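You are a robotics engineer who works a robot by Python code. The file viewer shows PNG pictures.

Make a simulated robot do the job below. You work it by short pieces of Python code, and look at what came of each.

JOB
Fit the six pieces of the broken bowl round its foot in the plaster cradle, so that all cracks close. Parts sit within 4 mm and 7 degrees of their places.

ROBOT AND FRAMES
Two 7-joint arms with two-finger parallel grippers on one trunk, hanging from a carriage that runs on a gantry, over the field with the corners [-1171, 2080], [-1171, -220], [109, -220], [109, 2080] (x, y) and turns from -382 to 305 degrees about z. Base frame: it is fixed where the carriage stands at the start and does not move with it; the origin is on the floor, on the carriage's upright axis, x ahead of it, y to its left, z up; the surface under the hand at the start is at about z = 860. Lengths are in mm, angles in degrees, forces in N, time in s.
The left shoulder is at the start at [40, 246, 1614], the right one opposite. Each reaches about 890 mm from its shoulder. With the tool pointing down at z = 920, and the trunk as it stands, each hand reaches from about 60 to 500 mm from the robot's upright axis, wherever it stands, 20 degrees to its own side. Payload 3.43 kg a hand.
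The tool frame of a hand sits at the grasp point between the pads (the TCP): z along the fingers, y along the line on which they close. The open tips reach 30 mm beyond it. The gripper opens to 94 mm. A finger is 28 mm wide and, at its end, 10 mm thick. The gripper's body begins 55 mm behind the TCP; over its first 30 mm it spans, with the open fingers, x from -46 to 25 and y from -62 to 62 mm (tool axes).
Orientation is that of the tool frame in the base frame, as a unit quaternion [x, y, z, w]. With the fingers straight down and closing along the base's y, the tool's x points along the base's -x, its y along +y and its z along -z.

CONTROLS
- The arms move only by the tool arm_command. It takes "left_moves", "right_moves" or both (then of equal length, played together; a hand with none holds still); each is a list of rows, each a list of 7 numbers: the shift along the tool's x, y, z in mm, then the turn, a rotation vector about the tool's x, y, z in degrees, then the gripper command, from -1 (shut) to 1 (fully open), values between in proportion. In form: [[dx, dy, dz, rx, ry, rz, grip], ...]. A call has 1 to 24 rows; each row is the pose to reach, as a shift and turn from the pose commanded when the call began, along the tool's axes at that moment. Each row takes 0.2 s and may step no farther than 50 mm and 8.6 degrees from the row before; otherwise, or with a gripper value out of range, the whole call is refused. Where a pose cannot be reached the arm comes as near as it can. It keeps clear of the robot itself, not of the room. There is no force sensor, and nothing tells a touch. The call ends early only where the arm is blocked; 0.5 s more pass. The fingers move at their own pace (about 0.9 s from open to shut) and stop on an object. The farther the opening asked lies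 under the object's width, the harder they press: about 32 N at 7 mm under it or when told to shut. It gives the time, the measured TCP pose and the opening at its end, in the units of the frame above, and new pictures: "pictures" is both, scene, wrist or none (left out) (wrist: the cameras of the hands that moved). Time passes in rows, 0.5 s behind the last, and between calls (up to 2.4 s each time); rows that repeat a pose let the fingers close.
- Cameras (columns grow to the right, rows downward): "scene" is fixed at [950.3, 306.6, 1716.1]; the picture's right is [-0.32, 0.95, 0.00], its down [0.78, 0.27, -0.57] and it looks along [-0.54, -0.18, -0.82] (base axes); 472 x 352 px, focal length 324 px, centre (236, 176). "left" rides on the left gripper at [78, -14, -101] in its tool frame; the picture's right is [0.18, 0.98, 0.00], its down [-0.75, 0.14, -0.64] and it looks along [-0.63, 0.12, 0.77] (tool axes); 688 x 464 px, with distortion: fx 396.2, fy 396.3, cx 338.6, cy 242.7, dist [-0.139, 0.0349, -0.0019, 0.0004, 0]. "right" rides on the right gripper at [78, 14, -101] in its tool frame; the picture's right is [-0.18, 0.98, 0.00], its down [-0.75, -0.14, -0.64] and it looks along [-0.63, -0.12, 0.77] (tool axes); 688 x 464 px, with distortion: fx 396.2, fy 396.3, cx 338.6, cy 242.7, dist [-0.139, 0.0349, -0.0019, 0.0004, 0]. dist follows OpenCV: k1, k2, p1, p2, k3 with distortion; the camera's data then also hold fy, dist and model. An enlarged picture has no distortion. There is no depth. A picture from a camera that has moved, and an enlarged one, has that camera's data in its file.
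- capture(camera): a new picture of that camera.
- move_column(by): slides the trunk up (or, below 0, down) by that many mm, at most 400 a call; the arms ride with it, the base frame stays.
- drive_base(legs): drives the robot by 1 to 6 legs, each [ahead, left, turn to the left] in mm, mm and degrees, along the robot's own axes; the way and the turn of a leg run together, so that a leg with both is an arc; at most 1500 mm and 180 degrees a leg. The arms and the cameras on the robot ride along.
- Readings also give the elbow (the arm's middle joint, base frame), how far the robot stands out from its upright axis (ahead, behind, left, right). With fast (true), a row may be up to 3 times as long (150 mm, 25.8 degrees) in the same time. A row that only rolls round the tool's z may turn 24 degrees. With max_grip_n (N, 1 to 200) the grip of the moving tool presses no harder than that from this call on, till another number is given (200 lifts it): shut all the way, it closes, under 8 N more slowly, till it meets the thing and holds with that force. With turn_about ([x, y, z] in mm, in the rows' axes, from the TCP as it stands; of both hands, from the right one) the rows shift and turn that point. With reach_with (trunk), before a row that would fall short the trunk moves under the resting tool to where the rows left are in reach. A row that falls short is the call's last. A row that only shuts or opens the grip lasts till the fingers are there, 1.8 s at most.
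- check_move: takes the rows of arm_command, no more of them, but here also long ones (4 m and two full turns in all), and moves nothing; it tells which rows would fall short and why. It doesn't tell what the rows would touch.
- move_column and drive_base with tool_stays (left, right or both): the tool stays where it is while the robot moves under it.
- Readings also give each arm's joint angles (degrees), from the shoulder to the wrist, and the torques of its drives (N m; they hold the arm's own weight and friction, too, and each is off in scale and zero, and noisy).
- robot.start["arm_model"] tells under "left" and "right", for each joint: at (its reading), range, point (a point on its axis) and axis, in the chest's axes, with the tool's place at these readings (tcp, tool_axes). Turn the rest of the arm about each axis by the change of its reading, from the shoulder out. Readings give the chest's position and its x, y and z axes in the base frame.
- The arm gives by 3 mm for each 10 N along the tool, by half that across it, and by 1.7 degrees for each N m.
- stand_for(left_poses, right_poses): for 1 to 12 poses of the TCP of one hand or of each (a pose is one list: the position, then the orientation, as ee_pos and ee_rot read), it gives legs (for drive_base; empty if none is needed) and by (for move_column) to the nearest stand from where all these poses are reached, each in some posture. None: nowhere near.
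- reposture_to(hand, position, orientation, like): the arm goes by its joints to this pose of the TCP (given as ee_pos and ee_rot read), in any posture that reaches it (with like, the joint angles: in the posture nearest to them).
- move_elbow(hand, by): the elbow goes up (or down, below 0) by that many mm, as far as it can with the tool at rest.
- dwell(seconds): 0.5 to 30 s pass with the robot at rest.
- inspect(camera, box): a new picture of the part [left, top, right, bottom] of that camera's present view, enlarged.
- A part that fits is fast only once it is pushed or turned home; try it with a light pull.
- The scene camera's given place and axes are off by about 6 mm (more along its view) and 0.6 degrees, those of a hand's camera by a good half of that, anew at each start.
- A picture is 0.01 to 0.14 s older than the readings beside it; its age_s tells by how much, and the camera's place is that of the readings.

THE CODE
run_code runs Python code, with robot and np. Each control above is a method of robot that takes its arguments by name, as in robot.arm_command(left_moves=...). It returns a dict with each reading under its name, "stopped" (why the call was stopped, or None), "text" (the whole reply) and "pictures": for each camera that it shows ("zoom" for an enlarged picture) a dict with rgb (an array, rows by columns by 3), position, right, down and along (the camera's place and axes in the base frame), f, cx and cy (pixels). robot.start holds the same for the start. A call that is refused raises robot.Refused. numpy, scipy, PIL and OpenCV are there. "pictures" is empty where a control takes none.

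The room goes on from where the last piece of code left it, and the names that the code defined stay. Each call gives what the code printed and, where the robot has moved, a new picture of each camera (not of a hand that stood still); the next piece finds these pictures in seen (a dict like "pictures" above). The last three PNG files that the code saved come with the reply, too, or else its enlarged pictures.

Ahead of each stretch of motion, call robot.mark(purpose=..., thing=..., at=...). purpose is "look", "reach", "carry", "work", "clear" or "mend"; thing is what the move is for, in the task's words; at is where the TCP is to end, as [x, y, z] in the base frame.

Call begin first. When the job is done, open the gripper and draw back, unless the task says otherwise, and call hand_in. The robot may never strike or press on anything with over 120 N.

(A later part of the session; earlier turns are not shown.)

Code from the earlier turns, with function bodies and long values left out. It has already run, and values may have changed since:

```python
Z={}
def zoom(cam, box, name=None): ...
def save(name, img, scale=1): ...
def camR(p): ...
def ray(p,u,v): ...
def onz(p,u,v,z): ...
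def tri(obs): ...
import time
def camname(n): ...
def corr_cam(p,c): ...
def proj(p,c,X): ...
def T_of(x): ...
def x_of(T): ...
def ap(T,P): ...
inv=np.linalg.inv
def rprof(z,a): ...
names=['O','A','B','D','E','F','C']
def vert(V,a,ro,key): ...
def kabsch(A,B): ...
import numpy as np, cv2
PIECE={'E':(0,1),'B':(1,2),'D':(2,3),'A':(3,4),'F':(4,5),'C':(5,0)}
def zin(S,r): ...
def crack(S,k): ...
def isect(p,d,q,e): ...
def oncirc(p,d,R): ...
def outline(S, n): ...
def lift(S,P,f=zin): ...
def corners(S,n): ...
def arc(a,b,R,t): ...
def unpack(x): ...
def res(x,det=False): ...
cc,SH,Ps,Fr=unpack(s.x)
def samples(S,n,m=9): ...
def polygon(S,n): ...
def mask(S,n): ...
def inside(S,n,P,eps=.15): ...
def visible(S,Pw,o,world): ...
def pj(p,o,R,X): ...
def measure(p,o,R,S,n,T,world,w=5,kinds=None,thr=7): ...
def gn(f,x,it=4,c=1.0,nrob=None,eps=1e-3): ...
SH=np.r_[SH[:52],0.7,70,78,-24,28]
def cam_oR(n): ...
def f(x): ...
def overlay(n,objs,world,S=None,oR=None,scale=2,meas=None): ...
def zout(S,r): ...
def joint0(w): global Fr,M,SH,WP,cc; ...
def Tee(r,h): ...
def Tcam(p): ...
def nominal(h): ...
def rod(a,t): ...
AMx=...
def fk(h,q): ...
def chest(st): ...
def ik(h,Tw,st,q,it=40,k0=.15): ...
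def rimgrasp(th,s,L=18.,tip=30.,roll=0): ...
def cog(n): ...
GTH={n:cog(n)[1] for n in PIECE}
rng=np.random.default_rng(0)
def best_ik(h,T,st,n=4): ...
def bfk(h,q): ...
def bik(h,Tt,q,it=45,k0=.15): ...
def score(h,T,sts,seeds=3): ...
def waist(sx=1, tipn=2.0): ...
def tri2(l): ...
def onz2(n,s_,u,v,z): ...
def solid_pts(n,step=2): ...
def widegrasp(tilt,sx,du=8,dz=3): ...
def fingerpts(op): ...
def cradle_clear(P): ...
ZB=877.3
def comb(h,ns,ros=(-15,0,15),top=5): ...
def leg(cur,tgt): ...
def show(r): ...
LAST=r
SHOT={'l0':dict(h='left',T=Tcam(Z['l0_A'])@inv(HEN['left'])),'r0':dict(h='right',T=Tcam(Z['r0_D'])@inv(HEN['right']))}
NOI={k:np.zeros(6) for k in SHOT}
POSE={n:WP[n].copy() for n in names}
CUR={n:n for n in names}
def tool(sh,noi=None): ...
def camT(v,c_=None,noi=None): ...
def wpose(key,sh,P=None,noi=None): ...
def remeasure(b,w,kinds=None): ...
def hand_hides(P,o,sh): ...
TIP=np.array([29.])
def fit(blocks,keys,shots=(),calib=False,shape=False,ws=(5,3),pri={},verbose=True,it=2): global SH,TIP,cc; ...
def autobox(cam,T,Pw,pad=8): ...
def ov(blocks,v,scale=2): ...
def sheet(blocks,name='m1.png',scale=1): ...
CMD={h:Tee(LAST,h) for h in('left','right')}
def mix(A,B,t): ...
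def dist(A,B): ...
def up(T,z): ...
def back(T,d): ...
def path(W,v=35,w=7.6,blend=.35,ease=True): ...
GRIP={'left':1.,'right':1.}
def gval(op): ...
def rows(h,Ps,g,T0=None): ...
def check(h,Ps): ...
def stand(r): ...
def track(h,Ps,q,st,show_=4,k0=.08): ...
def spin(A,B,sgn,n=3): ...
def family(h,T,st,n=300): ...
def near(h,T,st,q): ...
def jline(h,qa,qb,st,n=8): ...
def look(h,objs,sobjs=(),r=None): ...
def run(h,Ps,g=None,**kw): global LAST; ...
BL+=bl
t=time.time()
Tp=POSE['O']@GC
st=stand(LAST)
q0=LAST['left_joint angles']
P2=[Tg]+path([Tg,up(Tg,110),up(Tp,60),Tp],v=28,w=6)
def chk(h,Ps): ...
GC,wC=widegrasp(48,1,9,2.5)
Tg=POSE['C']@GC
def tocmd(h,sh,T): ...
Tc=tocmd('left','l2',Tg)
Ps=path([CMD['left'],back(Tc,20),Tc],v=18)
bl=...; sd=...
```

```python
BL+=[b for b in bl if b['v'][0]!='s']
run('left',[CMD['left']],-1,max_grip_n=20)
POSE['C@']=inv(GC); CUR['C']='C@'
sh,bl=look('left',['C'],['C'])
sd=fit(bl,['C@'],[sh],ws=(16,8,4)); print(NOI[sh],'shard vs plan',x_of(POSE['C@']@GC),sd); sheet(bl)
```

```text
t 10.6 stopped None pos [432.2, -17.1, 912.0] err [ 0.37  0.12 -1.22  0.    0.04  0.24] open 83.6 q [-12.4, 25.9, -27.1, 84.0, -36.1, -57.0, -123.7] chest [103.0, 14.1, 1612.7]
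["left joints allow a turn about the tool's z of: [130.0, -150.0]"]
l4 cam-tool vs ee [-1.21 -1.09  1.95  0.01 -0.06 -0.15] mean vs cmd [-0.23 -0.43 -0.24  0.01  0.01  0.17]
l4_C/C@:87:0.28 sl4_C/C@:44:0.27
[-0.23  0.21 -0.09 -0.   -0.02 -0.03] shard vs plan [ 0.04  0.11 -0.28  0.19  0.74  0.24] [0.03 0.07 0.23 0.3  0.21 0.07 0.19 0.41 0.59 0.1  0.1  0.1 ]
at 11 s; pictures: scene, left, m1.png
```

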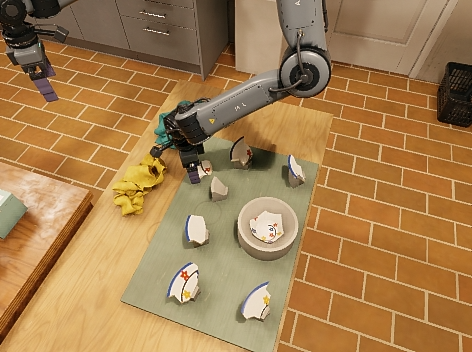

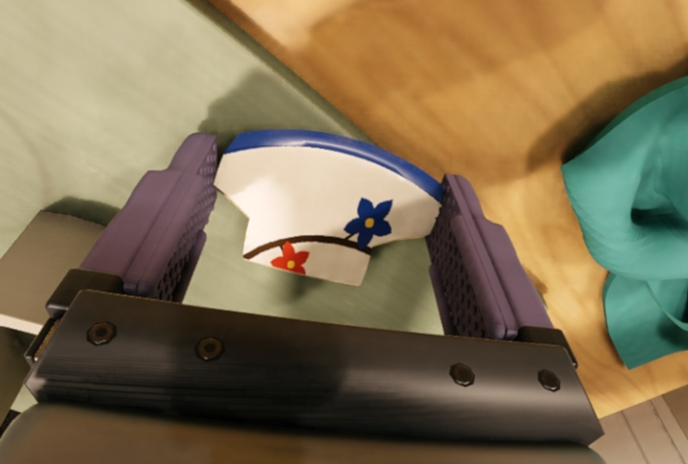

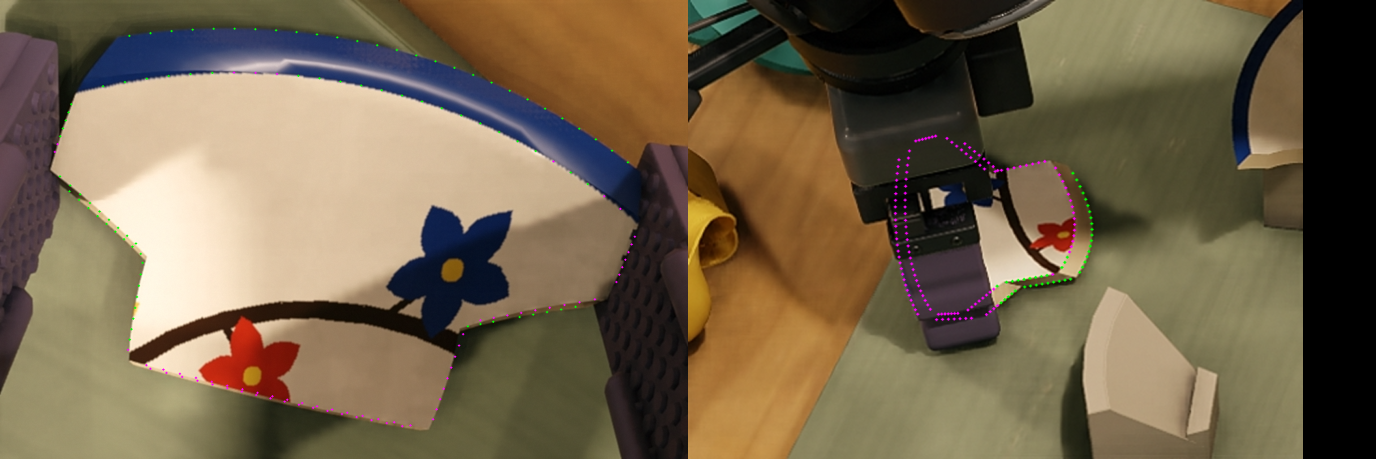

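```python
from scipy.spatial import cKDTree
SP={n:solid_pts(n) for n in PIECE}
def stand_pts(T,th):
    P=[]
    for a in np.radians(th+np.linspace(-22,22,16)):
        for r in np.arange(26,79,3):
            top=min(zout(SH,r),-24) if r>40 else -50
            for z in np.arange(-82,top+.1,3).tolist()+[top]: P.append([r*np.cos(a),r*np.sin(a),z])
    return ap(T,P)
STAND={n:stand_pts(POSE[n],GTH[n]) for n in 'ABDEF'}
cC=np.array([471,145.]); STAND['C']=stand_pts(T_of([cC[0],cC[1],958.3,0,0,0]),-75)
th_=np.linspace(0,2*np.pi,160); CR=np.vstack([np.c_[r*np.cos(th_),r*np.sin(th_),0*th_+z] for r,z in [(78.6,z) for z in np.arange(-93,-24,4)]+[(r,-24) for r in(71,73.5,76,78.6)]+[(r,zout(SH,r)) for r in np.arange(34,71,2)]])
SP['O']=solid_pts('O'); SP['O'][:,2]=np.maximum(SP['O'][:,2],-66)
def boxpts(lo,hi,s=12):
    g=[np.linspace(a,b,max(2,int((b-a)/s)+1)) for a,b in zip(lo,hi)]; return np.array(np.meshgrid(*g)).reshape(3,-1).T
def handpts(h,op):
    s=-1 if h=='left' else 1
    return np.vstack([fingerpts(op),boxpts([-46,-62,-85],[25,62,-55]),boxpts([-46,-45,-200],[40,45,-85]),boxpts([55,s*14-25,-135],[105,s*14+25,-85])])
def clear(h,Ps,held=None,op=None,skip=()):
    obs_={'stand'+n:p for n,p in STAND.items() if 'stand'+n not in skip}; obs_['cradle']=ap(POSE['O'],CR)
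    for n in names:
        if n!=held and n not in skip: obs_[n]=ap(POSE[CUR[n]],SP[n])
    tr={k:cKDTree(v) for k,v in obs_.items()}; out=[]
    ops=[op]*len(Ps) if np.isscalar(op) else op
    for i,P in enumerate(Ps):
        X=ap(P,handpts(h,ops[i])); a=min((t.query(X)[0].min(),k) for k,t in tr.items()); s=f'{i}: hand {a[0]:.0f} {a[1]} z{X[:,2].min()-ZB:.0f}'
        if held: X=ap(P@POSE[held+'@'],SP[held][::2]); a=min((t.query(X)[0].min(),k) for k,t in tr.items()); s+=f' shard {a[0]:.0f} {a[1]}'
        out.append(s)
    print(' | '.join(out))
def radial(n,dr=0,dt=0,dz=0):
    t=np.radians(GTH[n]); return T_of([dr*np.cos(t)-dt*np.sin(t),dr*np.sin(t)+dt*np.cos(t),dz,0,0,0])
Tp=POSE['O']@radial('C',2,0,0)@inv(POSE['C@'])
P2=path([CMD['left'],up(CMD['left'],115),up(Tp,62),up(Tp,22)],v=32,w=6.5); print(len(P2)); clear('left',P2,'C',84); print(chk('left',P2+[Tp]))
```

```text
18
0: hand 43 standC z17 shard 41 standC | 1: hand 44 standC z47 shard 41 standC | 2: hand 50 standC z78 shard 47 standC | 3: hand 64 standC z107 shard 59 A | 4: hand 65 standC z116 shard 51 A | 5: hand 60 standC z115 shard 42 A | 6: hand 58 standC z114 shard 36 A | 7: hand 57 standC z114 shard 37 A | 8: hand 54 A z114 shard 45 A | 9: hand 52 A z115 shard 57 A | 10: hand 58 A z116 shard 56 cradle | 11: hand 71 A z118 shard 42 cradle | 12: hand 69 cradle z120 shard 30 cradle | 13: hand 63 cradle z123 shard 25 cradle | 14: hand 61 cradle z126 shard 27 cradle | 15: hand 61 cradle z129 shard 35 cradle | 16: hand 34 cradle z101 shard 19 cradle | 17: hand 23 cradle z90 shard 11 O
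every row is in reach
at 11 s; pictures: scene
```

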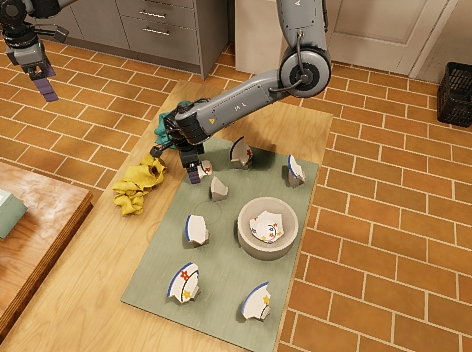

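```python
P2=path([CMD['left'],up(CMD['left'],115),up(Tp,62),up(Tp,30)],v=32,w=6.5)+[up(Tp,22),up(Tp,18)]
robot.mark(purpose='carry',thing='first bowl piece',at=[float(a) for a in Tp[:3,3]])
run('left',P2)
sh,bl=look('left',['C','O'],['CO'])
old=POSE['C@'].copy()
sd=fit([b for b in bl if b['ob']=='O'],[],[sh],ws=(12,6)); 
sd=fit(bl,['C@'],[sh],ws=(8,5,3)); print(NOI[sh],'slip',x_of(POSE['C@']@inv(old)),sd); sheet(bl)
```

```text
t 14.9 stopped None pos [533.0, 213.3, 995.5] err [ 1.25 -0.79  0.21 -0.07 -0.09 -0.1 ] open 83.6 q [-25.6, 68.8, -45.1, 73.2, -12.5, 43.9, -173.6] chest [102.9, 14.1, 1613.2]
["left joints allow a turn about the tool's z of: [10.0, -360.0]"]
l5 cam-tool vs ee [-0.3   1.77 -1.   -0.08 -0.15  0.1 ] mean vs cmd [ 1.11  0.1  -0.29 -0.11 -0.17 -0.04]
l5_O/O:7:0.46 sl5_CO/O:50:0.32
l5_C/C@:83:0.32 l5_O/O:9:0.34 sl5_CO/C@:49:0.20 sl5_CO/O:51:0.31
[ 1.76  0.07  0.01 -0.   -0.02 -0.  ] slip [-0.13  0.01  0.24 -0.06  0.09 -0.14] [0.04 0.05 0.21 0.37 0.27 0.07 0.19 0.21 0.43 0.1  0.1  0.1 ]
at 15 s; pictures: scene, left, m1.png
```

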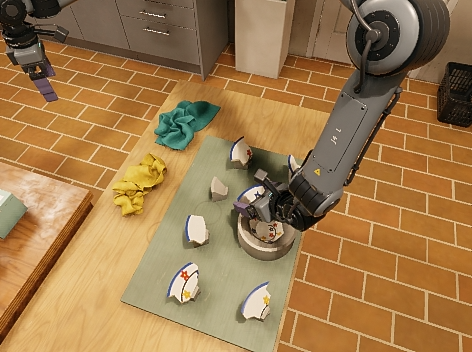

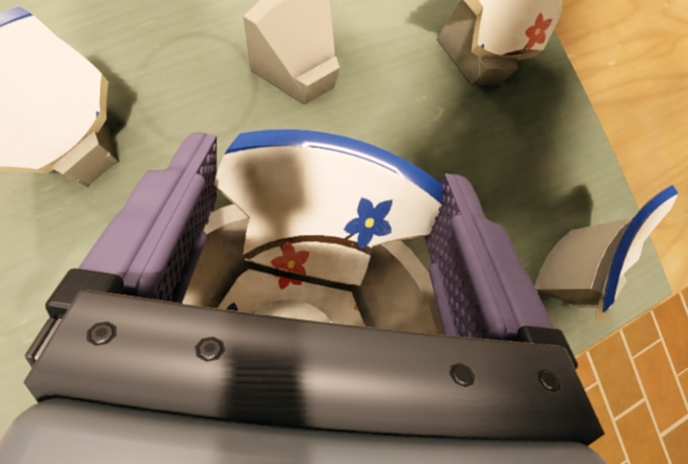

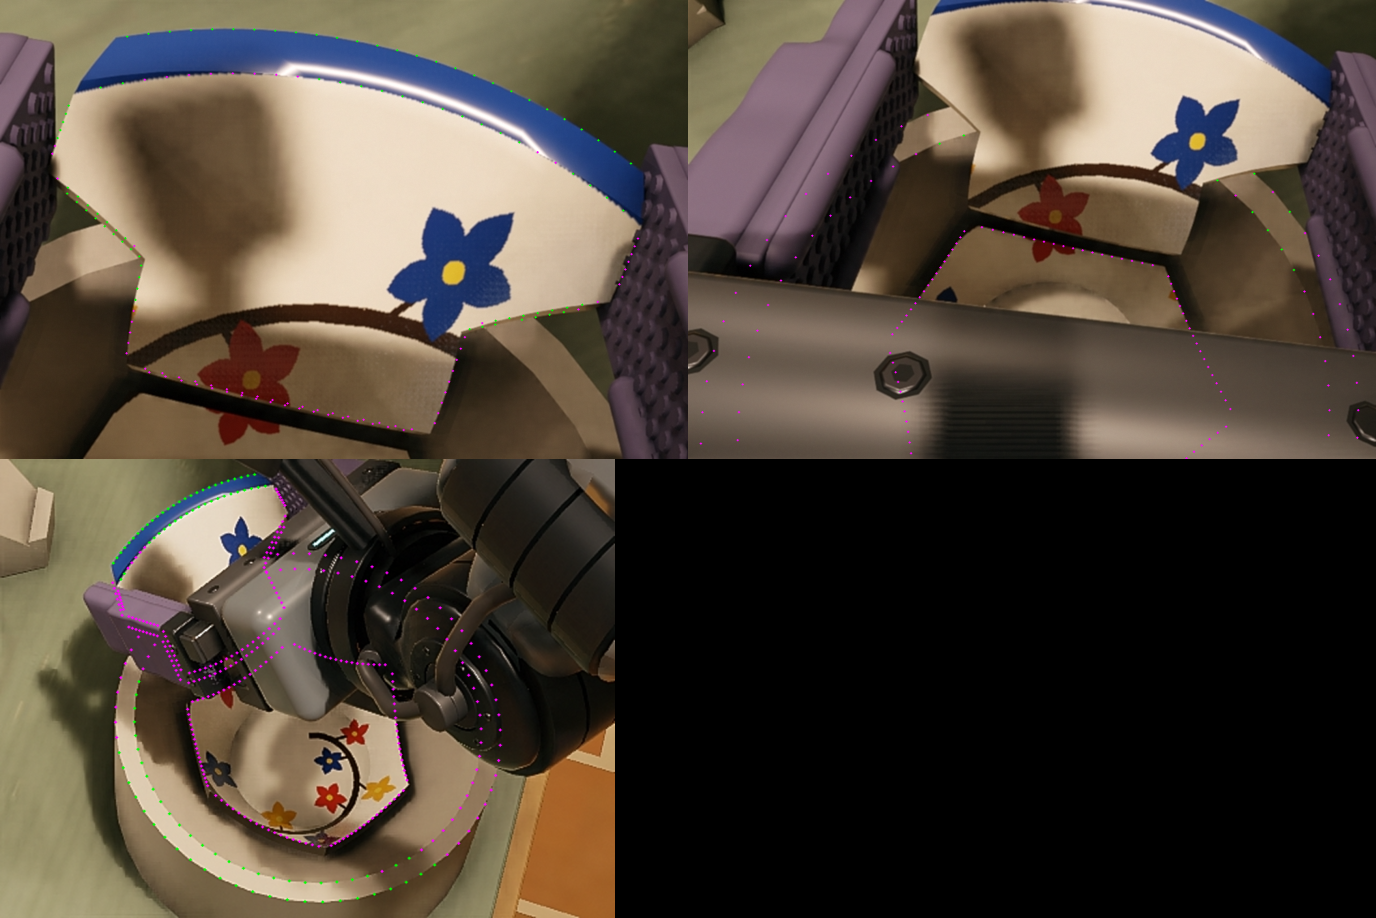

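```python
s_=open('bowl.py').read().split('def measure')[1].split('def gn')[0]
s_='def measure'+s_.replace("white=lambda c:c.min()>p.get('wthr',135) and c[0]>=c[1]-8","white=lambda c:c[0]>50 and c[0]>=c[1]-3 and c[1]>.7*c[0] and c[2]>.42*c[0] and c[2]<c[1]+3").replace("thr=7","thr=4").replace("blue=lambda c:c[2]>c[0]+15 and c[2]>c[1]+10","blue=lambda c:c[2]>c[0]*1.25+3 and c[2]>c[1]*1.08")
s_=s_.replace("        if K[i]=='rim'","        if K[i] in('in','out') and max(c1[1]/(c1[0]+1),c2[1]/(c2[0]+1))>3: continue\n        if K[i]=='rim'")
exec(s_); MEAS_SRC=s_
def more(sh,objs,box=None):
    h=SHOT[sh]['h']; out=[]
    for grp in objs:
        Pw=np.vstack([ap(wpose(CUR[o],sh),samples(SH,o)[0]) for o in grp]); bx=box if box is not None else autobox(h,camT(sh+'_x'),Pw,10)
        if bx is None: continue
        v=sh+'_'+grp+('b' if box is not None else ''); zoom(h,bx,v)
        for o in grp: out.append(dict(v=v,ob=o,key=CUR[o],sh=sh,world=dict(CUR),m=None,hand=sh))
    return out
b2=more(sh,['A','B','D'])+more(sh,['CO'],[190,205,430,345])
bl=[b for b in bl if b['v']!='l5_O']+b2
POSE['C@5']=POSE['C@']
sd=fit(bl,['C@'],[sh],ws=(6,3)); print(NOI[sh])
sd=fit(BL+bl,names+['C@'],list(SHOT),calib=True,shape=True,ws=(0,),verbose=False); print(cc,TIP,{k:v[:3] for k,v in NOI.items()}); print(SH[:10],SH[52:])
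def offs(n,T):
    """offset of shard pose T from its place: radial, tangential, up of its middle; turns about the same axes"""
    t=np.radians(GTH[n]); F=T_of([0,0,0,0,0,GTH[n]]); F[:3,3]=[64*np.cos(t),64*np.sin(t),-27]; return x_of(inv(F)@inv(POSE['O'])@T@F)
print('offset',offs('C',wpose('C@',sh)), 'tool vs cmd',x_of(inv(CMD['left'])@tool(sh)))
sheet(b2)
```

```text
l5_C/C@:97:0.38 sl5_CO/C@:51:0.23 sl5_CO/O:72:0.29 l5_A/A:61:0.61 l5_B/B:100:0.33 l5_D/D:87:0.95 l5_COb/C@:43:0.64 l5_COb/O:13:1.13
[ 1.56  0.01  0.44 -0.01 -0.2   0.04]
{'scene': array([-0.12,  2.79,  5.5 ,  0.02, -0.19,  0.12]), 'left': array([ 3.74, -1.03, -0.98, -0.09, -0.  ,  0.11]), 'right': array([ 1.69, -1.26,  3.21,  0.11, -0.15,  0.11])} [28.67] {'l0': array([ 0.33, -0.08,  0.05]), 'r0': array([-0.03,  0.2 ,  0.23]), 'l1': array([0.88, 0.62, 0.05]), 'l2': array([ 0.95, -0.  , -0.08]), 'l3': array([ 0.05,  0.03, -0.13]), 'l4': array([-0.,  0., -0.]), 'l5': array([ 0.44, -0.03,  0.09])}
[83.39 88.99  1.2   0.    0.    1.2   0.01 -2.06  0.06 -0.21] [  0.51  70.89  78.66 -23.76  28.  ]
offset [ 4.07 -0.22 20.09 -0.26  0.25  0.02] tool vs cmd [ 1.55  0.06 -0.2  -0.11 -0.27  0.01]
at 15 s; pictures: m1.png
```

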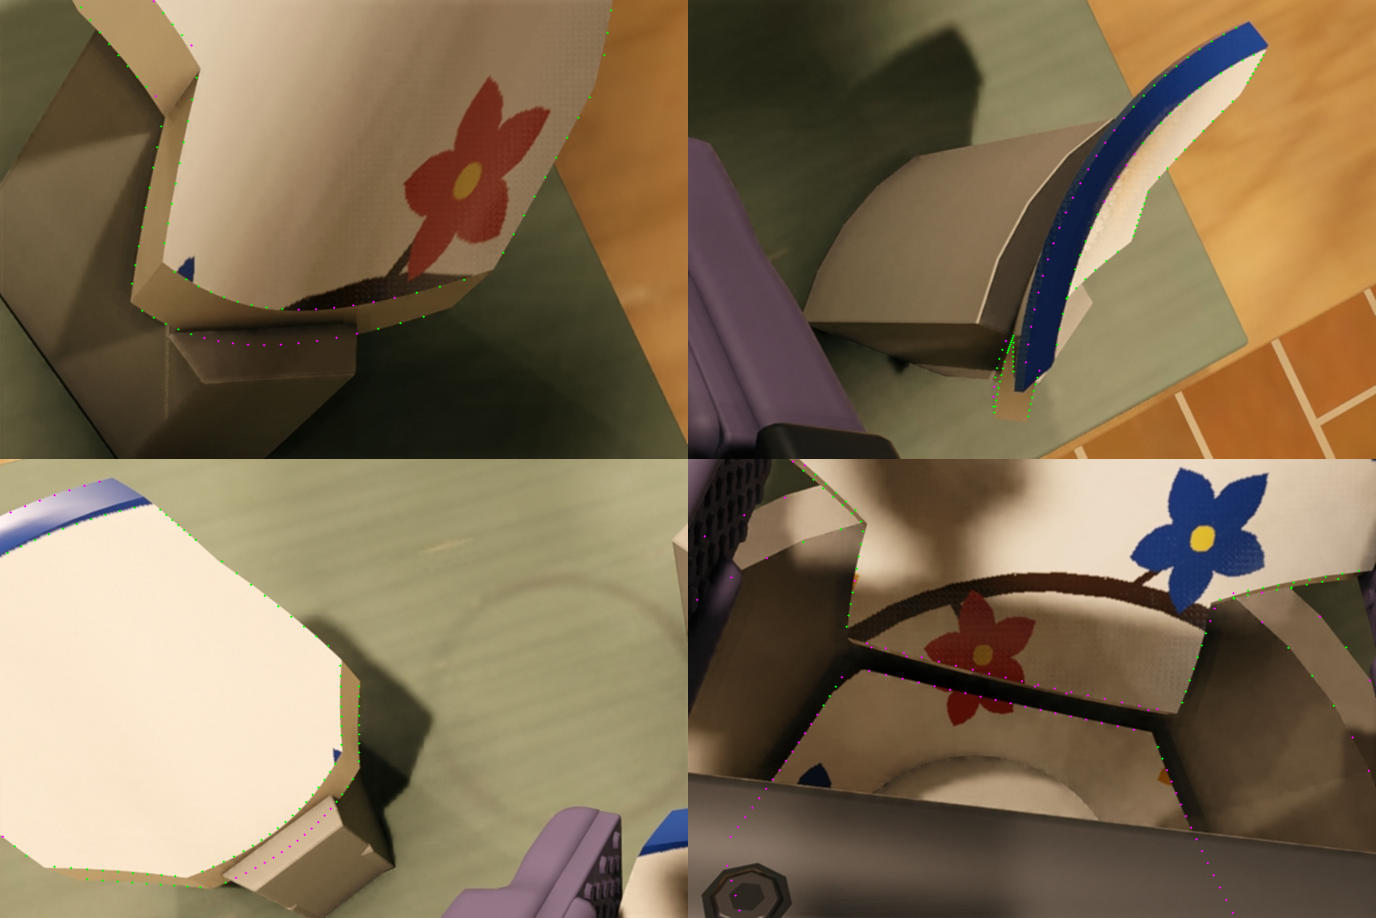

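```python
exec(MEAS_SRC.replace("c[0]>50 and c[0]>=c[1]-3 and c[1]>.7*c[0] and c[2]>.42*c[0]","c[0]>35 and c[0]>=c[1]-3 and c[1]>.62*c[0] and c[2]>.3*c[0]"))
def freeze(bl,n,tag):
    POSE[n+tag+'@']=POSE[n+'@'].copy()
    for b in bl:
        if b['key']==n+'@': b['key']=n+tag+'@'
        b['world']={o:(n+tag+'@' if k==n+'@' else k) for o,k in b['world'].items()}
    return n+tag+'@'
del POSE['C@5']
HK=[freeze(bl,'C','5')]; BL+=bl
def aim(h,sh,n,dr,dt,dz): return tocmd(h,sh,POSE['O']@radial(n,dr,dt,dz)@inv(POSE[n+'@']))
T1=aim('left',sh,'C',1.4,0,4.2)
run('left',[mix(CMD['left'],T1,.5),mix(CMD['left'],T1,.85),T1])
def meas(h,n,objs,sobjs,extra=None,ws=(8,4,3)):
    sh,bl=look(h,objs,sobjs)
    if extra: bl+=more(sh,*extra)
    old=POSE[n+'@'].copy(); st_=[b for b in bl if b['ob']!=n and b['v'][0]!='s']
    if st_: fit(st_,[],[sh],ws=(12,6),verbose=False)
    sd=fit(bl,[n+'@'],[sh],ws=ws,pri={n+'@':(old,np.array([.5,.5,.5,.7,.7,.7]))})
    print('noise',NOI[sh],'slip',x_of(POSE[n+'@']@inv(old)),'\noffset',offs(n,wpose(n+'@',sh)),'tool vs cmd',x_of(inv(CMD[h])@tool(sh)),'sd',sd[-6:-3]); sheet(bl); return sh,bl
sh,bl=meas('left','C',['C','A','B','D'],['CO'],(['CO'],[190,205,430,345]))
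```

```text
t 15.9 stopped None pos [533.9, 216.7, 979.2] err [ 0.57  0.39 -0.02 -0.01 -0.21 -0.02] open 83.6 q [-20.1, 66.4, -51.3, 68.2, -11.0, 46.1, -173.6] chest [103.0, 14.2, 1613.2]
["left joints allow a turn about the tool's z of: [50.0, -360.0]"]
l6 cam-tool vs ee [-0.45 -0.99 -1.63 -0.02 -0.04  0.12] mean vs cmd [ 0.35 -0.1  -0.83 -0.02 -0.23  0.04]
l6_C/C@:99:0.34 l6_A/A:50:0.43 l6_B/B:92:0.23 l6_D/D:68:0.88 sl6_CO/C@:50:0.23 sl6_CO/O:64:0.35 l6_COb/C@:41:0.65 l6_COb/O:10:0.50
noise [ 0.92 -0.21  0.69  0.02 -0.02  0.05] slip [-0.06 -0.   -0.09 -0.02  0.22 -0.  ] 
offset [ 1.34  0.47  4.01  0.14 -0.23  0.01] tool vs cmd [ 1.27 -0.32 -0.14 -0.   -0.25  0.09] sd [0.04 0.06 0.04]
at 16 s; pictures: scene, left, m1.png
```

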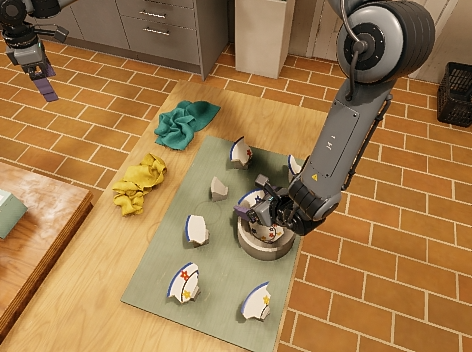

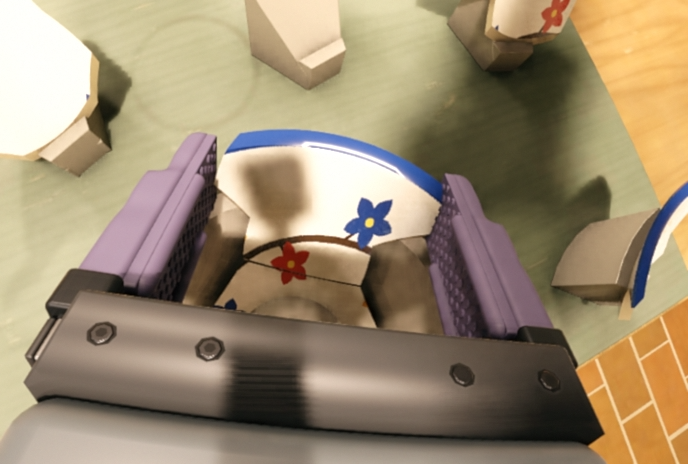

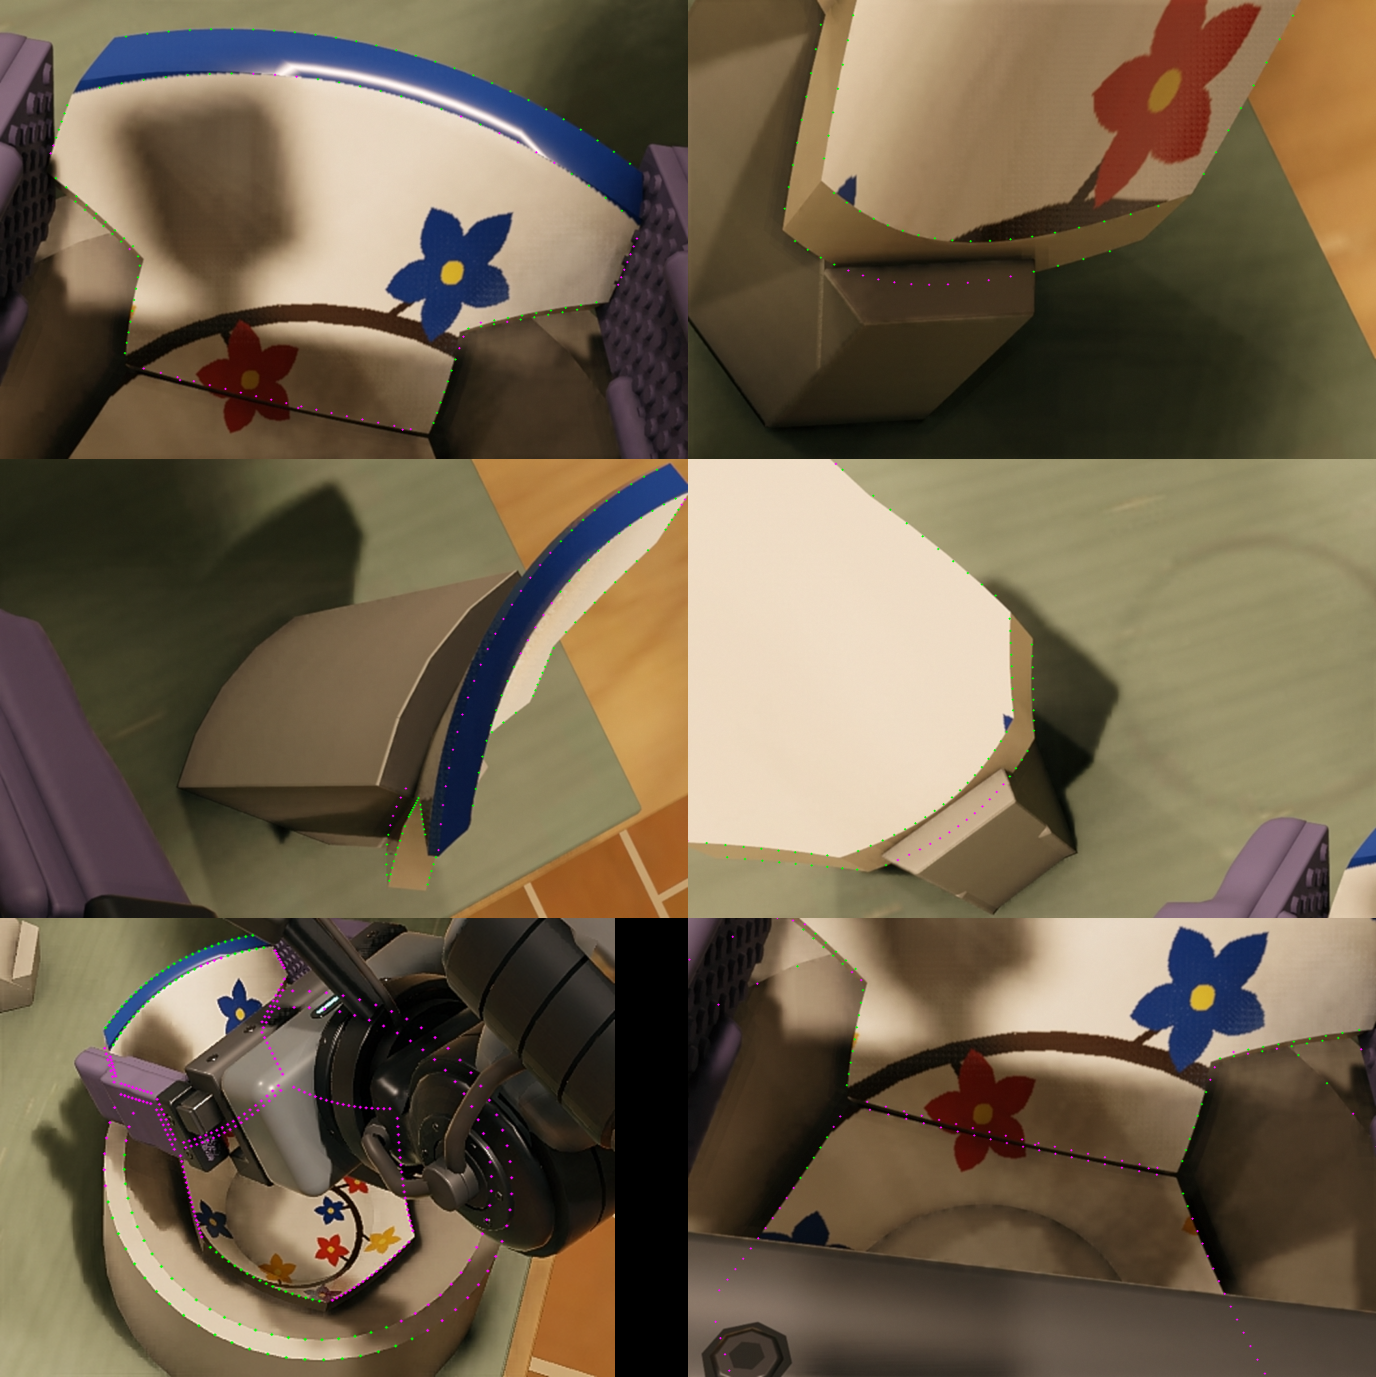

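```python
HK.append(freeze(bl,'C','6')); BL+=bl
T1=aim('left',sh,'C',0.4,-0.1,0.3)
run('left',[mix(CMD['left'],T1,.7),T1])
sh,bl=meas('left','C',['C','A','B','D'],['CO'],(['CO'],[190,205,430,345]))
save('m1.png',Z[sh+'_COb']['rgb'],2)
```

```text
t 16.6 stopped None pos [535.0, 218.2, 976.1] err [ 0.27 -0.23 -1.17  0.26  0.46  0.12] open 83.6 q [-17.3, 66.5, -56.3, 67.2, -7.3, 47.0, -171.1] chest [103.0, 14.2, 1613.2]
["left joints allow a turn about the tool's z of: [50.0, -360.0]"]
l7 cam-tool vs ee [-0.23 -0.37 -0.33 -0.11 -0.24  0.02] mean vs cmd [ 0.16 -0.41 -1.33  0.2   0.34  0.13]
l7_C/C@:103:0.34 l7_A/A:46:0.47 l7_B/B:86:0.28 l7_D/D:66:0.87 sl7_CO/C@:50:0.15 sl7_CO/O:63:0.40 l7_COb/C@:44:0.78 l7_COb/O:8:0.98
noise [ 1.56 -0.2   0.67 -0.07 -0.11  0.08] slip [ 0.02  0.01  0.1   0.05 -0.21  0.02] 
offset [ 0.58  0.35  1.    0.24 -0.27  0.04] tool vs cmd [ 1.72 -0.61 -0.67  0.13  0.23  0.21] sd [0.04 0.06 0.04]
at 17 s; pictures: scene, m1.png
```

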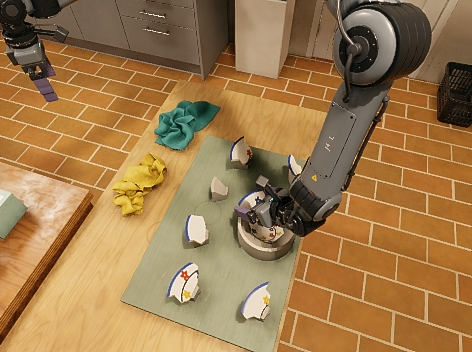

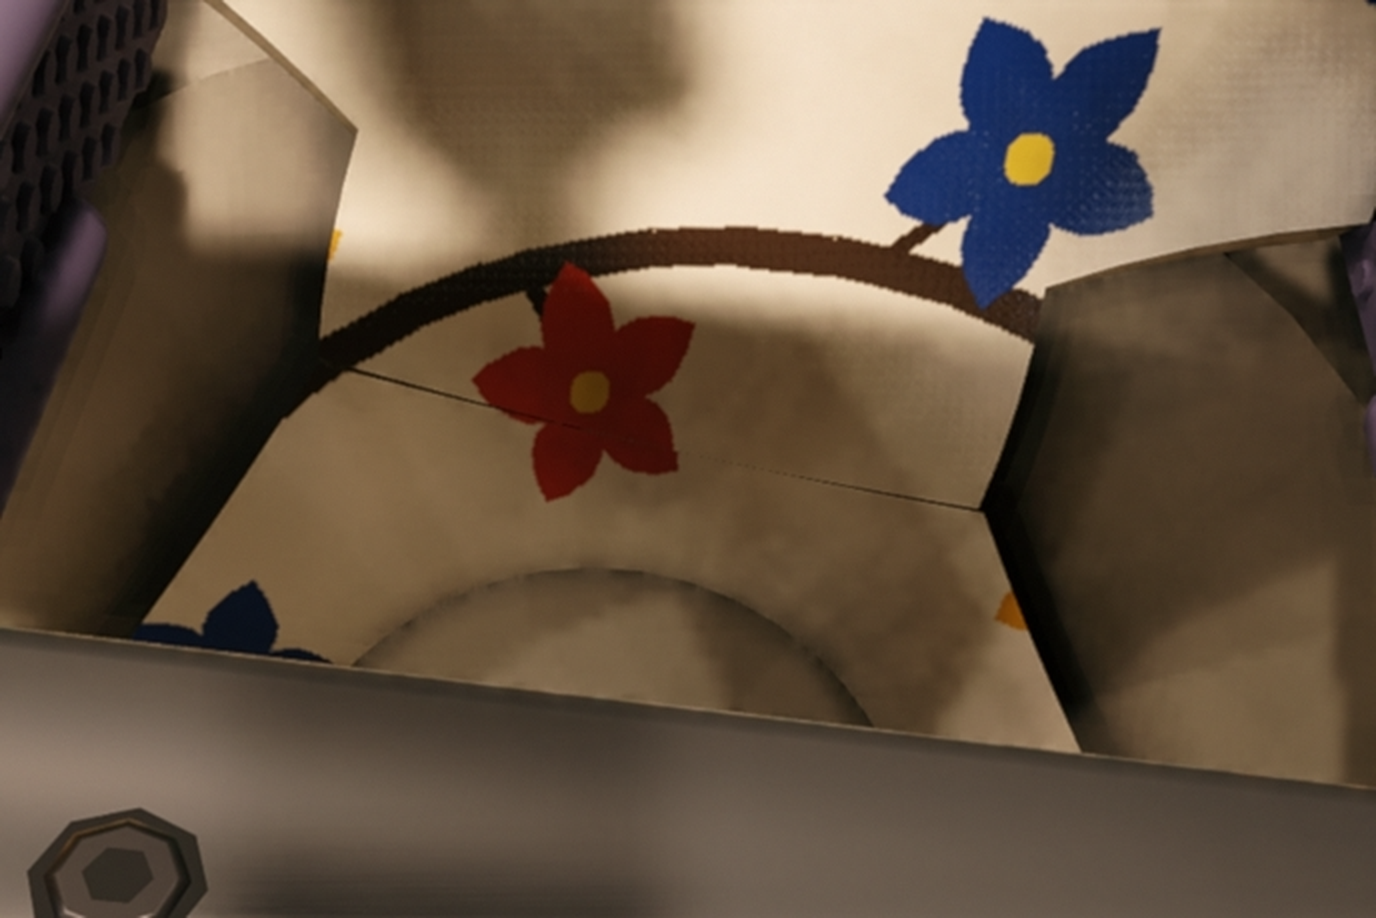

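```python
HK.append(freeze(bl,'C','7')); BL+=bl
robot.mark(purpose='clear',thing='first bowl piece',at=[float(a) for a in back(CMD['left'],40)[:3,3]])
run('left',[CMD['left']],1.0)
POSE['Cp']=POSE['O'].copy(); CUR['C']='Cp'
sh,bl=look('left',['C','A','B','D'],['CO']); bl+=more(sh,['CO'],[190,205,430,345])
fit([b for b in bl if b['ob']!='C' and b['v'][0]!='s'],[],[sh],ws=(10,5),verbose=False)
sd=fit(bl,['Cp'],[sh],ws=(10,5,3)); print(offs('C',POSE['Cp']),sd[:6]); sheet(bl); save('m2.png',Z[sh+'_COb']['rgb'],2)
```

```text
t 17.4 stopped None pos [535.0, 217.6, 975.3] err [ 0.04 -0.54 -0.25  0.    0.08 -0.15] open 94.1 q [-17.0, 66.5, -56.5, 67.1, -7.7, 46.8, -171.0] chest [103.0, 14.1, 1613.0]
["left joints allow a turn about the tool's z of: [50.0, -360.0]"]
l8 cam-tool vs ee [ 0.68  0.25 -0.53 -0.04 -0.05  0.03] mean vs cmd [ 0.38 -0.41 -0.51 -0.02  0.06 -0.13]
l8_C/Cp:110:0.34 l8_A/A:46:0.45 l8_B/B:82:0.19 l8_D/D:66:0.93 sl8_CO/Cp:56:0.19 sl8_CO/O:61:0.39 l8_COb/Cp:41:0.66 l8_COb/O:10:1.41
[ 0.38  0.34  0.62 -0.03 -0.23  0.22] [0.05 0.05 0.09 0.15 0.16 0.05]
at 17 s; pictures: scene, left, m1.png, m2.png
```

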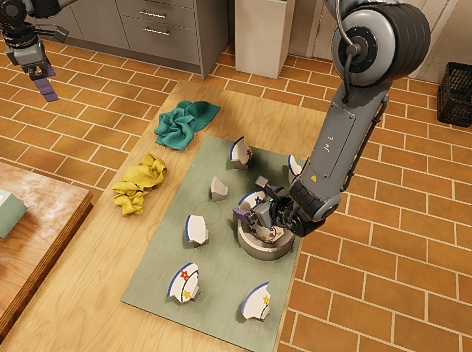

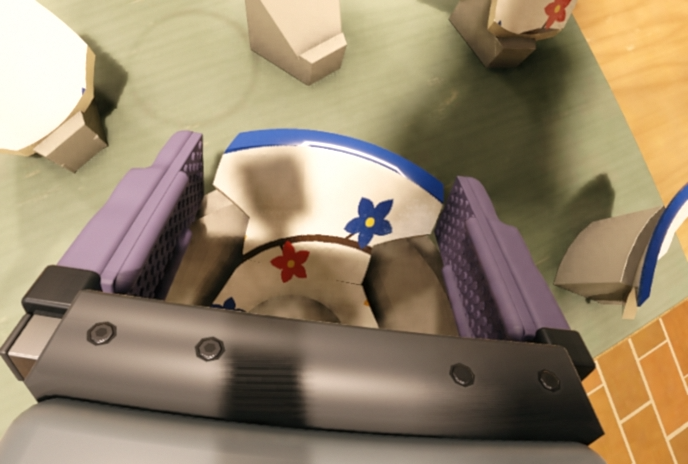

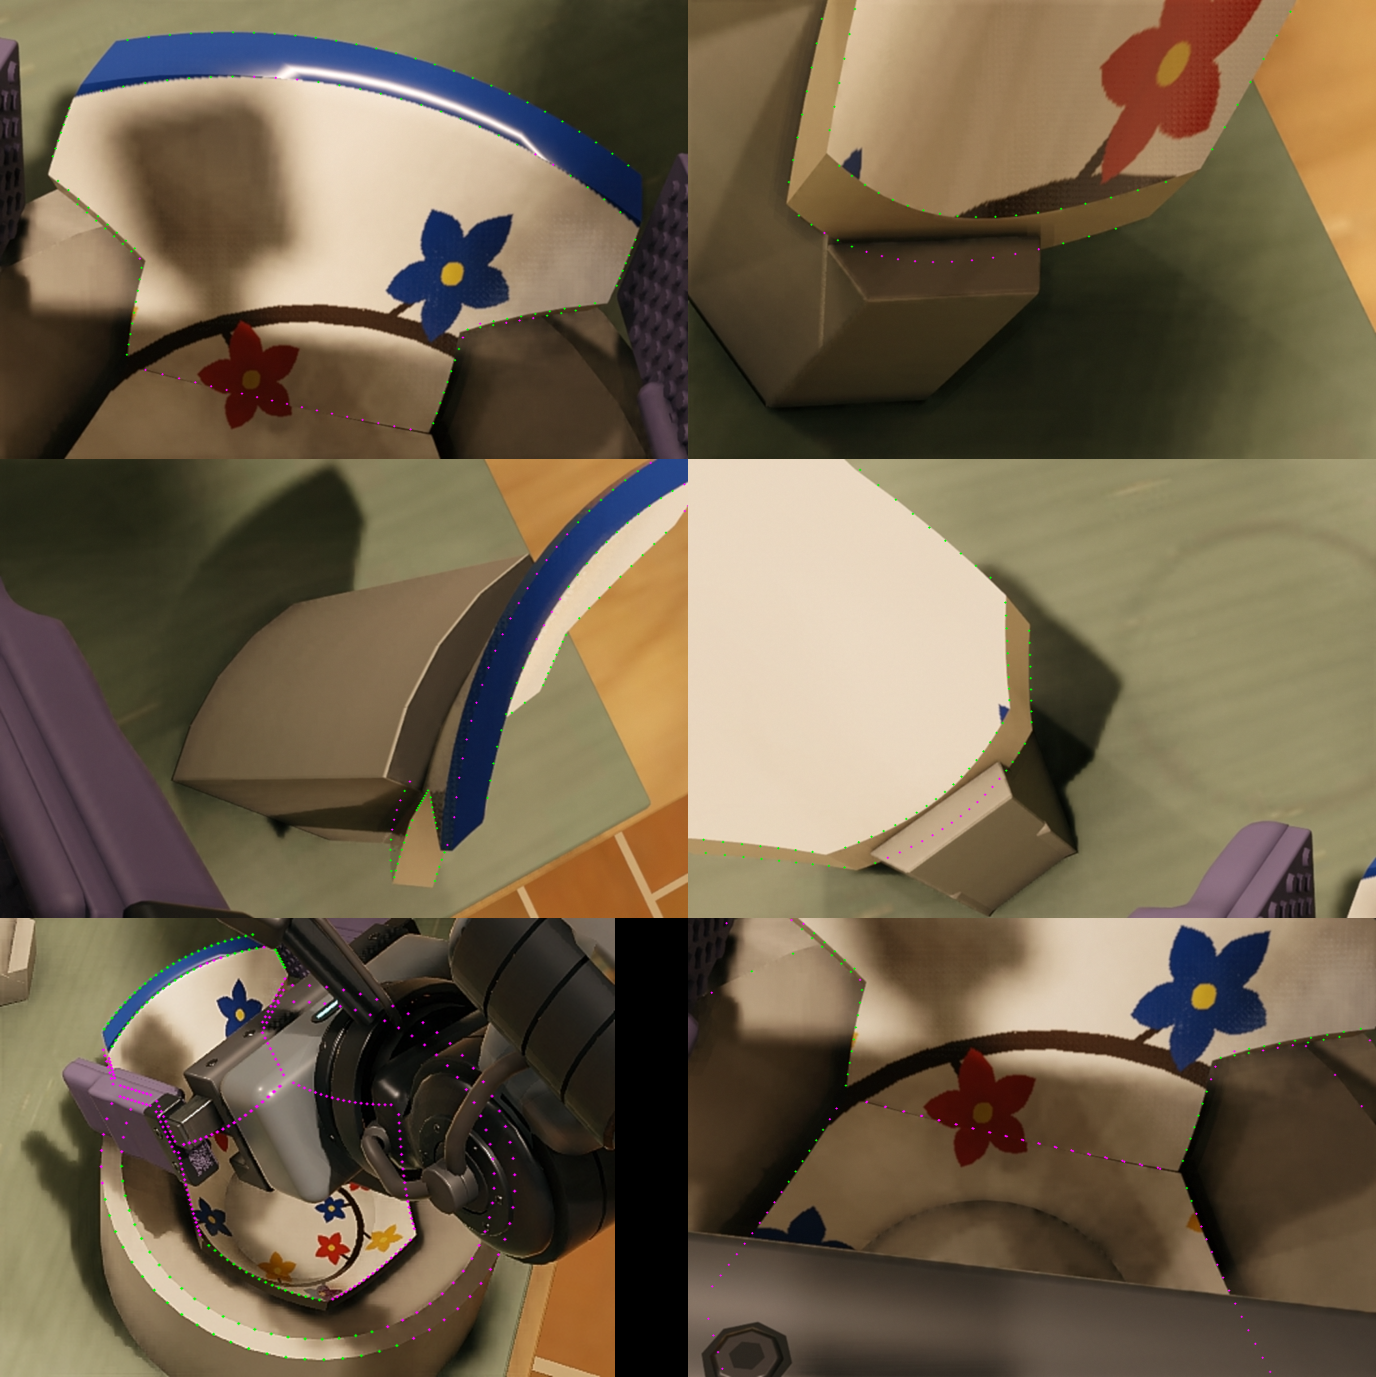

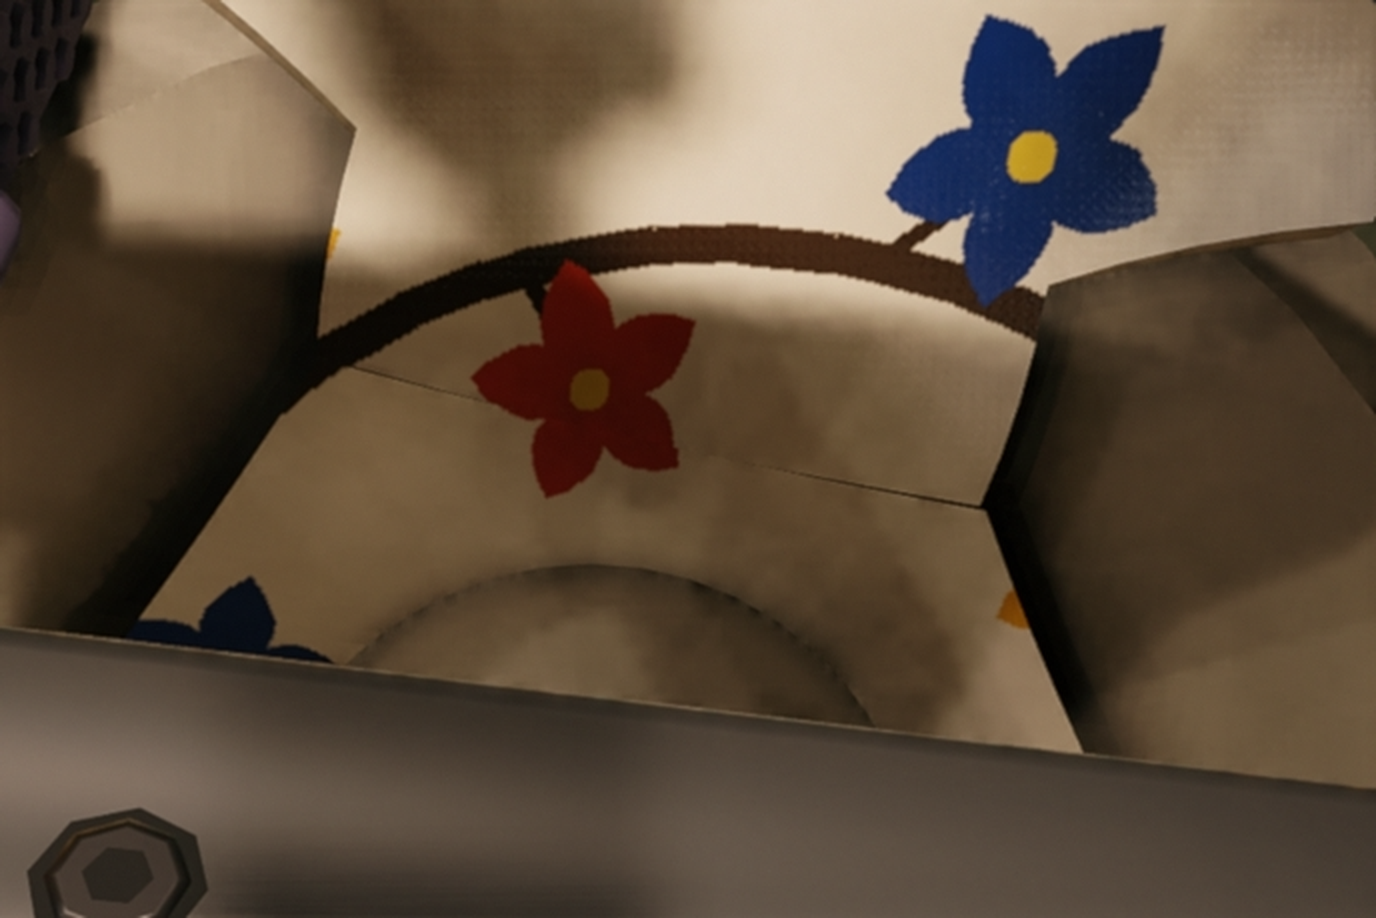

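```python
BL+=bl
def coning(A,B,n,sgn,G):
    """carry keeping the shard level: turn about the upright in direction sgn"""
    a=A@inv(G); b=B@inv(G); ya=np.degrees(np.arctan2(a[1,0],a[0,0])); yb=np.degrees(np.arctan2(b[1,0],b[0,0])); d=(yb-ya+180)%360-180
    if sgn and d*sgn<0: d+=360*sgn
    def at(t):
        T=A.copy(); T[:3,:3]=rod([0,0,1],np.radians(d*t))@A[:3,:3]; R2=rod([0,0,1],np.radians(d*(t-1)))@B[:3,:3]; U=T.copy(); U[:3,:3]=R2; T=mix(T,U,t); T[:3,3]=A[:3,3]*(1-t)+B[:3,3]*t; return T
    return at,d
def tr(h,Ps,q,st):
    q=np.array(q,float)[None]; Q=[];S_=[]; Ci=inv(chest(st))
    for P in Ps:
        q,sc=bik(h,(Ci@P)[None],q,7,0.0); Q.append(q[0]); S_.append(sc[0])
    return np.array(Q),np.array(S_)
def reachpath(T0,Tg,sg,zc=1075,ret=32,pre=40):
    a=back(T0,ret); b=back(Tg,pre); at,ang=spin(a,b,sg); W=[T0,a]
    for t in(.2,.5,.8):
        T=at(t); T[2,3]=max(T[2,3],zc-(0 if t==.5 else 18)); W.append(T)
    return path(W+[b],v=40,w=8.2),ang
def carrypath(T0,Tp,n,G,mode,sg,hz=18):
    o=(T0@inv(G))[:3,:3]@[np.cos(np.radians(GTH[n])),np.sin(np.radians(GTH[n])),0]
    a=up(T0,95); a[:3,3]+=o*12; b=up(Tp,82)
    at,ang=(spin(a,b,sg) if mode=='spin' else coning(a,b,n,sg,G))
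    return path([T0,a,at(.25),at(.5),at(.75),b,up(Tp,hz+14)],v=34,w=8.0)+[up(Tp,hz+4),up(Tp,hz)],ang
def options(h,n,T0,q,st,rolls=(0,),top=8):
    out=[]
    for s in(1,-1):
      for ro in rolls:
        G=rimgrasp(GTH[n],s,17.5,29,ro); Tg=POSE[n]@G; Tp=POSE['O']@G
        for sg in(1,-1):
            P1,a1=reachpath(T0,Tg,sg)
            if abs(a1)>260: continue
            Q1,S1=tr(h,P1+[Tg],q,st)
            if S1.min()<0: out.append((S1.min(),s,ro,sg,round(a1),'reach fails')); continue
            for mode in('spin','cone'):
              for s2 in(1,-1):
                P2,a2=carrypath(Tg,Tp,n,G,mode,s2)
                if abs(a2)>230: continue
                Q2,S2=tr(h,P2+[Tp],Q1[-1],st)
                out.append((min(S1[6:].min(),S2.min()),s,ro,sg,round(a1),len(P1),mode,s2,round(a2),len(P2),'minJ2',round(min(Q1[:,1].min(),Q2[:,1].min())),Q1[-1].round(),Q2[-1].round()))
    out.sort(key=lambda o:-o[0])
    for o in out[:top]: print(round(o[0]),*o[1:])
    return out
st=stand(LAST); q0=LAST['left_joint angles']; t=time.time()
oE=options('left','E',CMD['left'],q0,st,(0,-15,15),12); print(time.time()-t)
```

```text
0 -1 0 -1 -114 reach fails
-9 -1 15 -1 -100 19 spin 1 66 18 minJ2 39 [ 21.  39. -47.  50. -37. -68. -86.] [  -5.   54. -118.   79.   79.  -35. -165.]
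-10 -1 15 -1 -100 19 cone -1 -83 18 minJ2 39 [ 21.  39. -47.  50. -37. -68. -86.] [  -5.   54. -118.   79.   79.  -35. -165.]
-20 -1 -15 -1 -127 reach fails
-53 1 -15 1 80 reach fails
-99 1 0 1 66 reach fails
-156 1 15 1 53 reach fails
-383 -1 0 1 246 reach fails
-389 -1 -15 1 233 reach fails
4.9885735511779785
at 17 s; pictures: none, as the robot has not moved
```

```python
def family(h,T,st,n=250,sep=16):
    m=AMx[h]; q=m['rng'][:,0]+(m['rng'][:,1]-m['rng'][:,0])*rng.uniform(.03,.97,(n,7)); q[:,0]=rng.uniform(-60,90,n); q[:,1]=rng.uniform(-10,85,n)
    q,sc=bik(h,np.tile(inv(chest(st))@T,(n,1,1)),q,50,0.002); k=(sc>3)&(q[:,1]<95); q=q[k]; sc=sc[k]
    if not len(q): print(' none'); return
    el=ap(chest(st),bfk(h,q)[2][:,3]); L=[]
    for i in np.argsort(-sc):
        if all(np.abs(q[i]-q[j]).max()>sep for j in L): L.append(i)
    for i in sorted(L,key=lambda i:q[i,2]): print(' ',q[i].round(),round(sc[i]),el[i].round())
print(st,q0)
for n in 'E':
  for s in(1,-1):
    G=rimgrasp(GTH[n],s,17.5,29); print(n,s,'pick'); family('left',POSE[n]@G,st,sep=22); print('place'); family('left',POSE['O']@G,st,sep=22)
G=rimgrasp(GTH['E'],-1,17.5,29); P1,a=reachpath(CMD['left'],POSE['E']@G,-1); Q,S_=tr('left',P1,q0,st); print(np.c_[Q,S_].round()[::2]); print(chk('left',P1+[POSE['E']@G]))
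```

```text
[103.0, 14.1, -49.9, 1613.0] [-17.0, 66.5, -56.5, 67.1, -7.7, 46.8, -171.0]
E 1 pick
  [ 32.  29. -37.  24. -42. -67.  83.] 9 [ 547.  100. 1366.]
  [ 22.  29. -23.  36. -21. -77.  60.] 21 [ 523.  133. 1342.]
  [ 19.  26. -18.  39.   1. -79.  39.] 24 [ 504.  134. 1329.]
  [ 20.  20. -14.  34.  27. -75.  13.] 19 [ 492.  107. 1323.]
  [  53.    7.  128.   34.   27.   39. -113.] 19 [ 529.  -11. 1395.]
place
  [   3.   53. -122.   87.   78.  -55.   10.] 6 [ 507.  310. 1386.]
  [ -12.   55. -100.   88.   73.  -47.    3.] 11 [ 484.  348. 1399.]
  [-28.  54. -76.  89.  68. -39.  -4.] 16 [ 449.  383. 1411.]
  [-43.  48. -52.  91.  60. -30. -12.] 23 [ 401.  411. 1422.]
  [-56.  35. -26.  93.  47. -19. -25.] 10 [ 318.  429. 1430.]
  [-60.  10.   4.  96.  22.  -8. -47.] 6 [ 186.  391. 1422.]
  [-54. -12.  28.  97.  -2.  -5. -66.] 11 [ 112.  303. 1395.]
E -1 pick
  [ 33.  29. -41.  22. -44. -64. -94.] 7 [ 550.   91. 1370.]
  [  23.   29.  -24.   35.  -24.  -76. -117.] 20 [ 526.  131. 1345.]
  [  19.   26.  -19.   39.   -1.  -79. -139.] 24 [ 506.  135. 1330.]
  [  20.   20.  -14.   34.   27.  -75. -167.] 5 [ 492.  107. 1323.]
  [ 52.   7. 126.  33.  30.  39.  70.] 18 [ 529.   -8. 1393.]
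  [ 56.   7. 144.  39.   8.  41.  48.] 3 [ 534.  -20. 1407.]
place
  [   7.   51. -129.   87.   79.  -58. -167.] 5 [ 513.  297. 1382.]
  [-53.  39. -32.  93.  51. -22. 159.] 13 [ 341.  427. 1429.]
  [-60.  19.  -6.  95.  32. -11. 142.] 6 [ 231.  414. 1428.]
  [-54. -12.  29.  97.  -2.  -5. 114.] 11 [ 111.  302. 1395.]
[[ -20.   69.  -54.   68.   -7.   48. -171.    1.]
 [ -38.   75.  -28.   82.  -18.   35. -162.   10.]
 [ -47.   82.  -17.   91.  -21.   23. -143.   19.]
 [ -43.   83.  -13.   95.  -31.   10. -128.   23.]
 [ -28.   76.  -14.   95.  -50.   -4. -117.   34.]
 [ -11.   69.  -19.   91.  -66.  -18. -104.   18.]
 [   3.   61.  -25.   84.  -77.  -32.  -91.    7.]
 [  17.   54.  -34.   72.  -84.  -43.  -76.    0.]
 [  28.   45.  -41.   55.  -82.  -54.  -69.    2.]
 [  36.   33.  -47.   31.  -66.  -62.  -74.   16.]]
every row is in reach
at 17 s; pictures: scene
```

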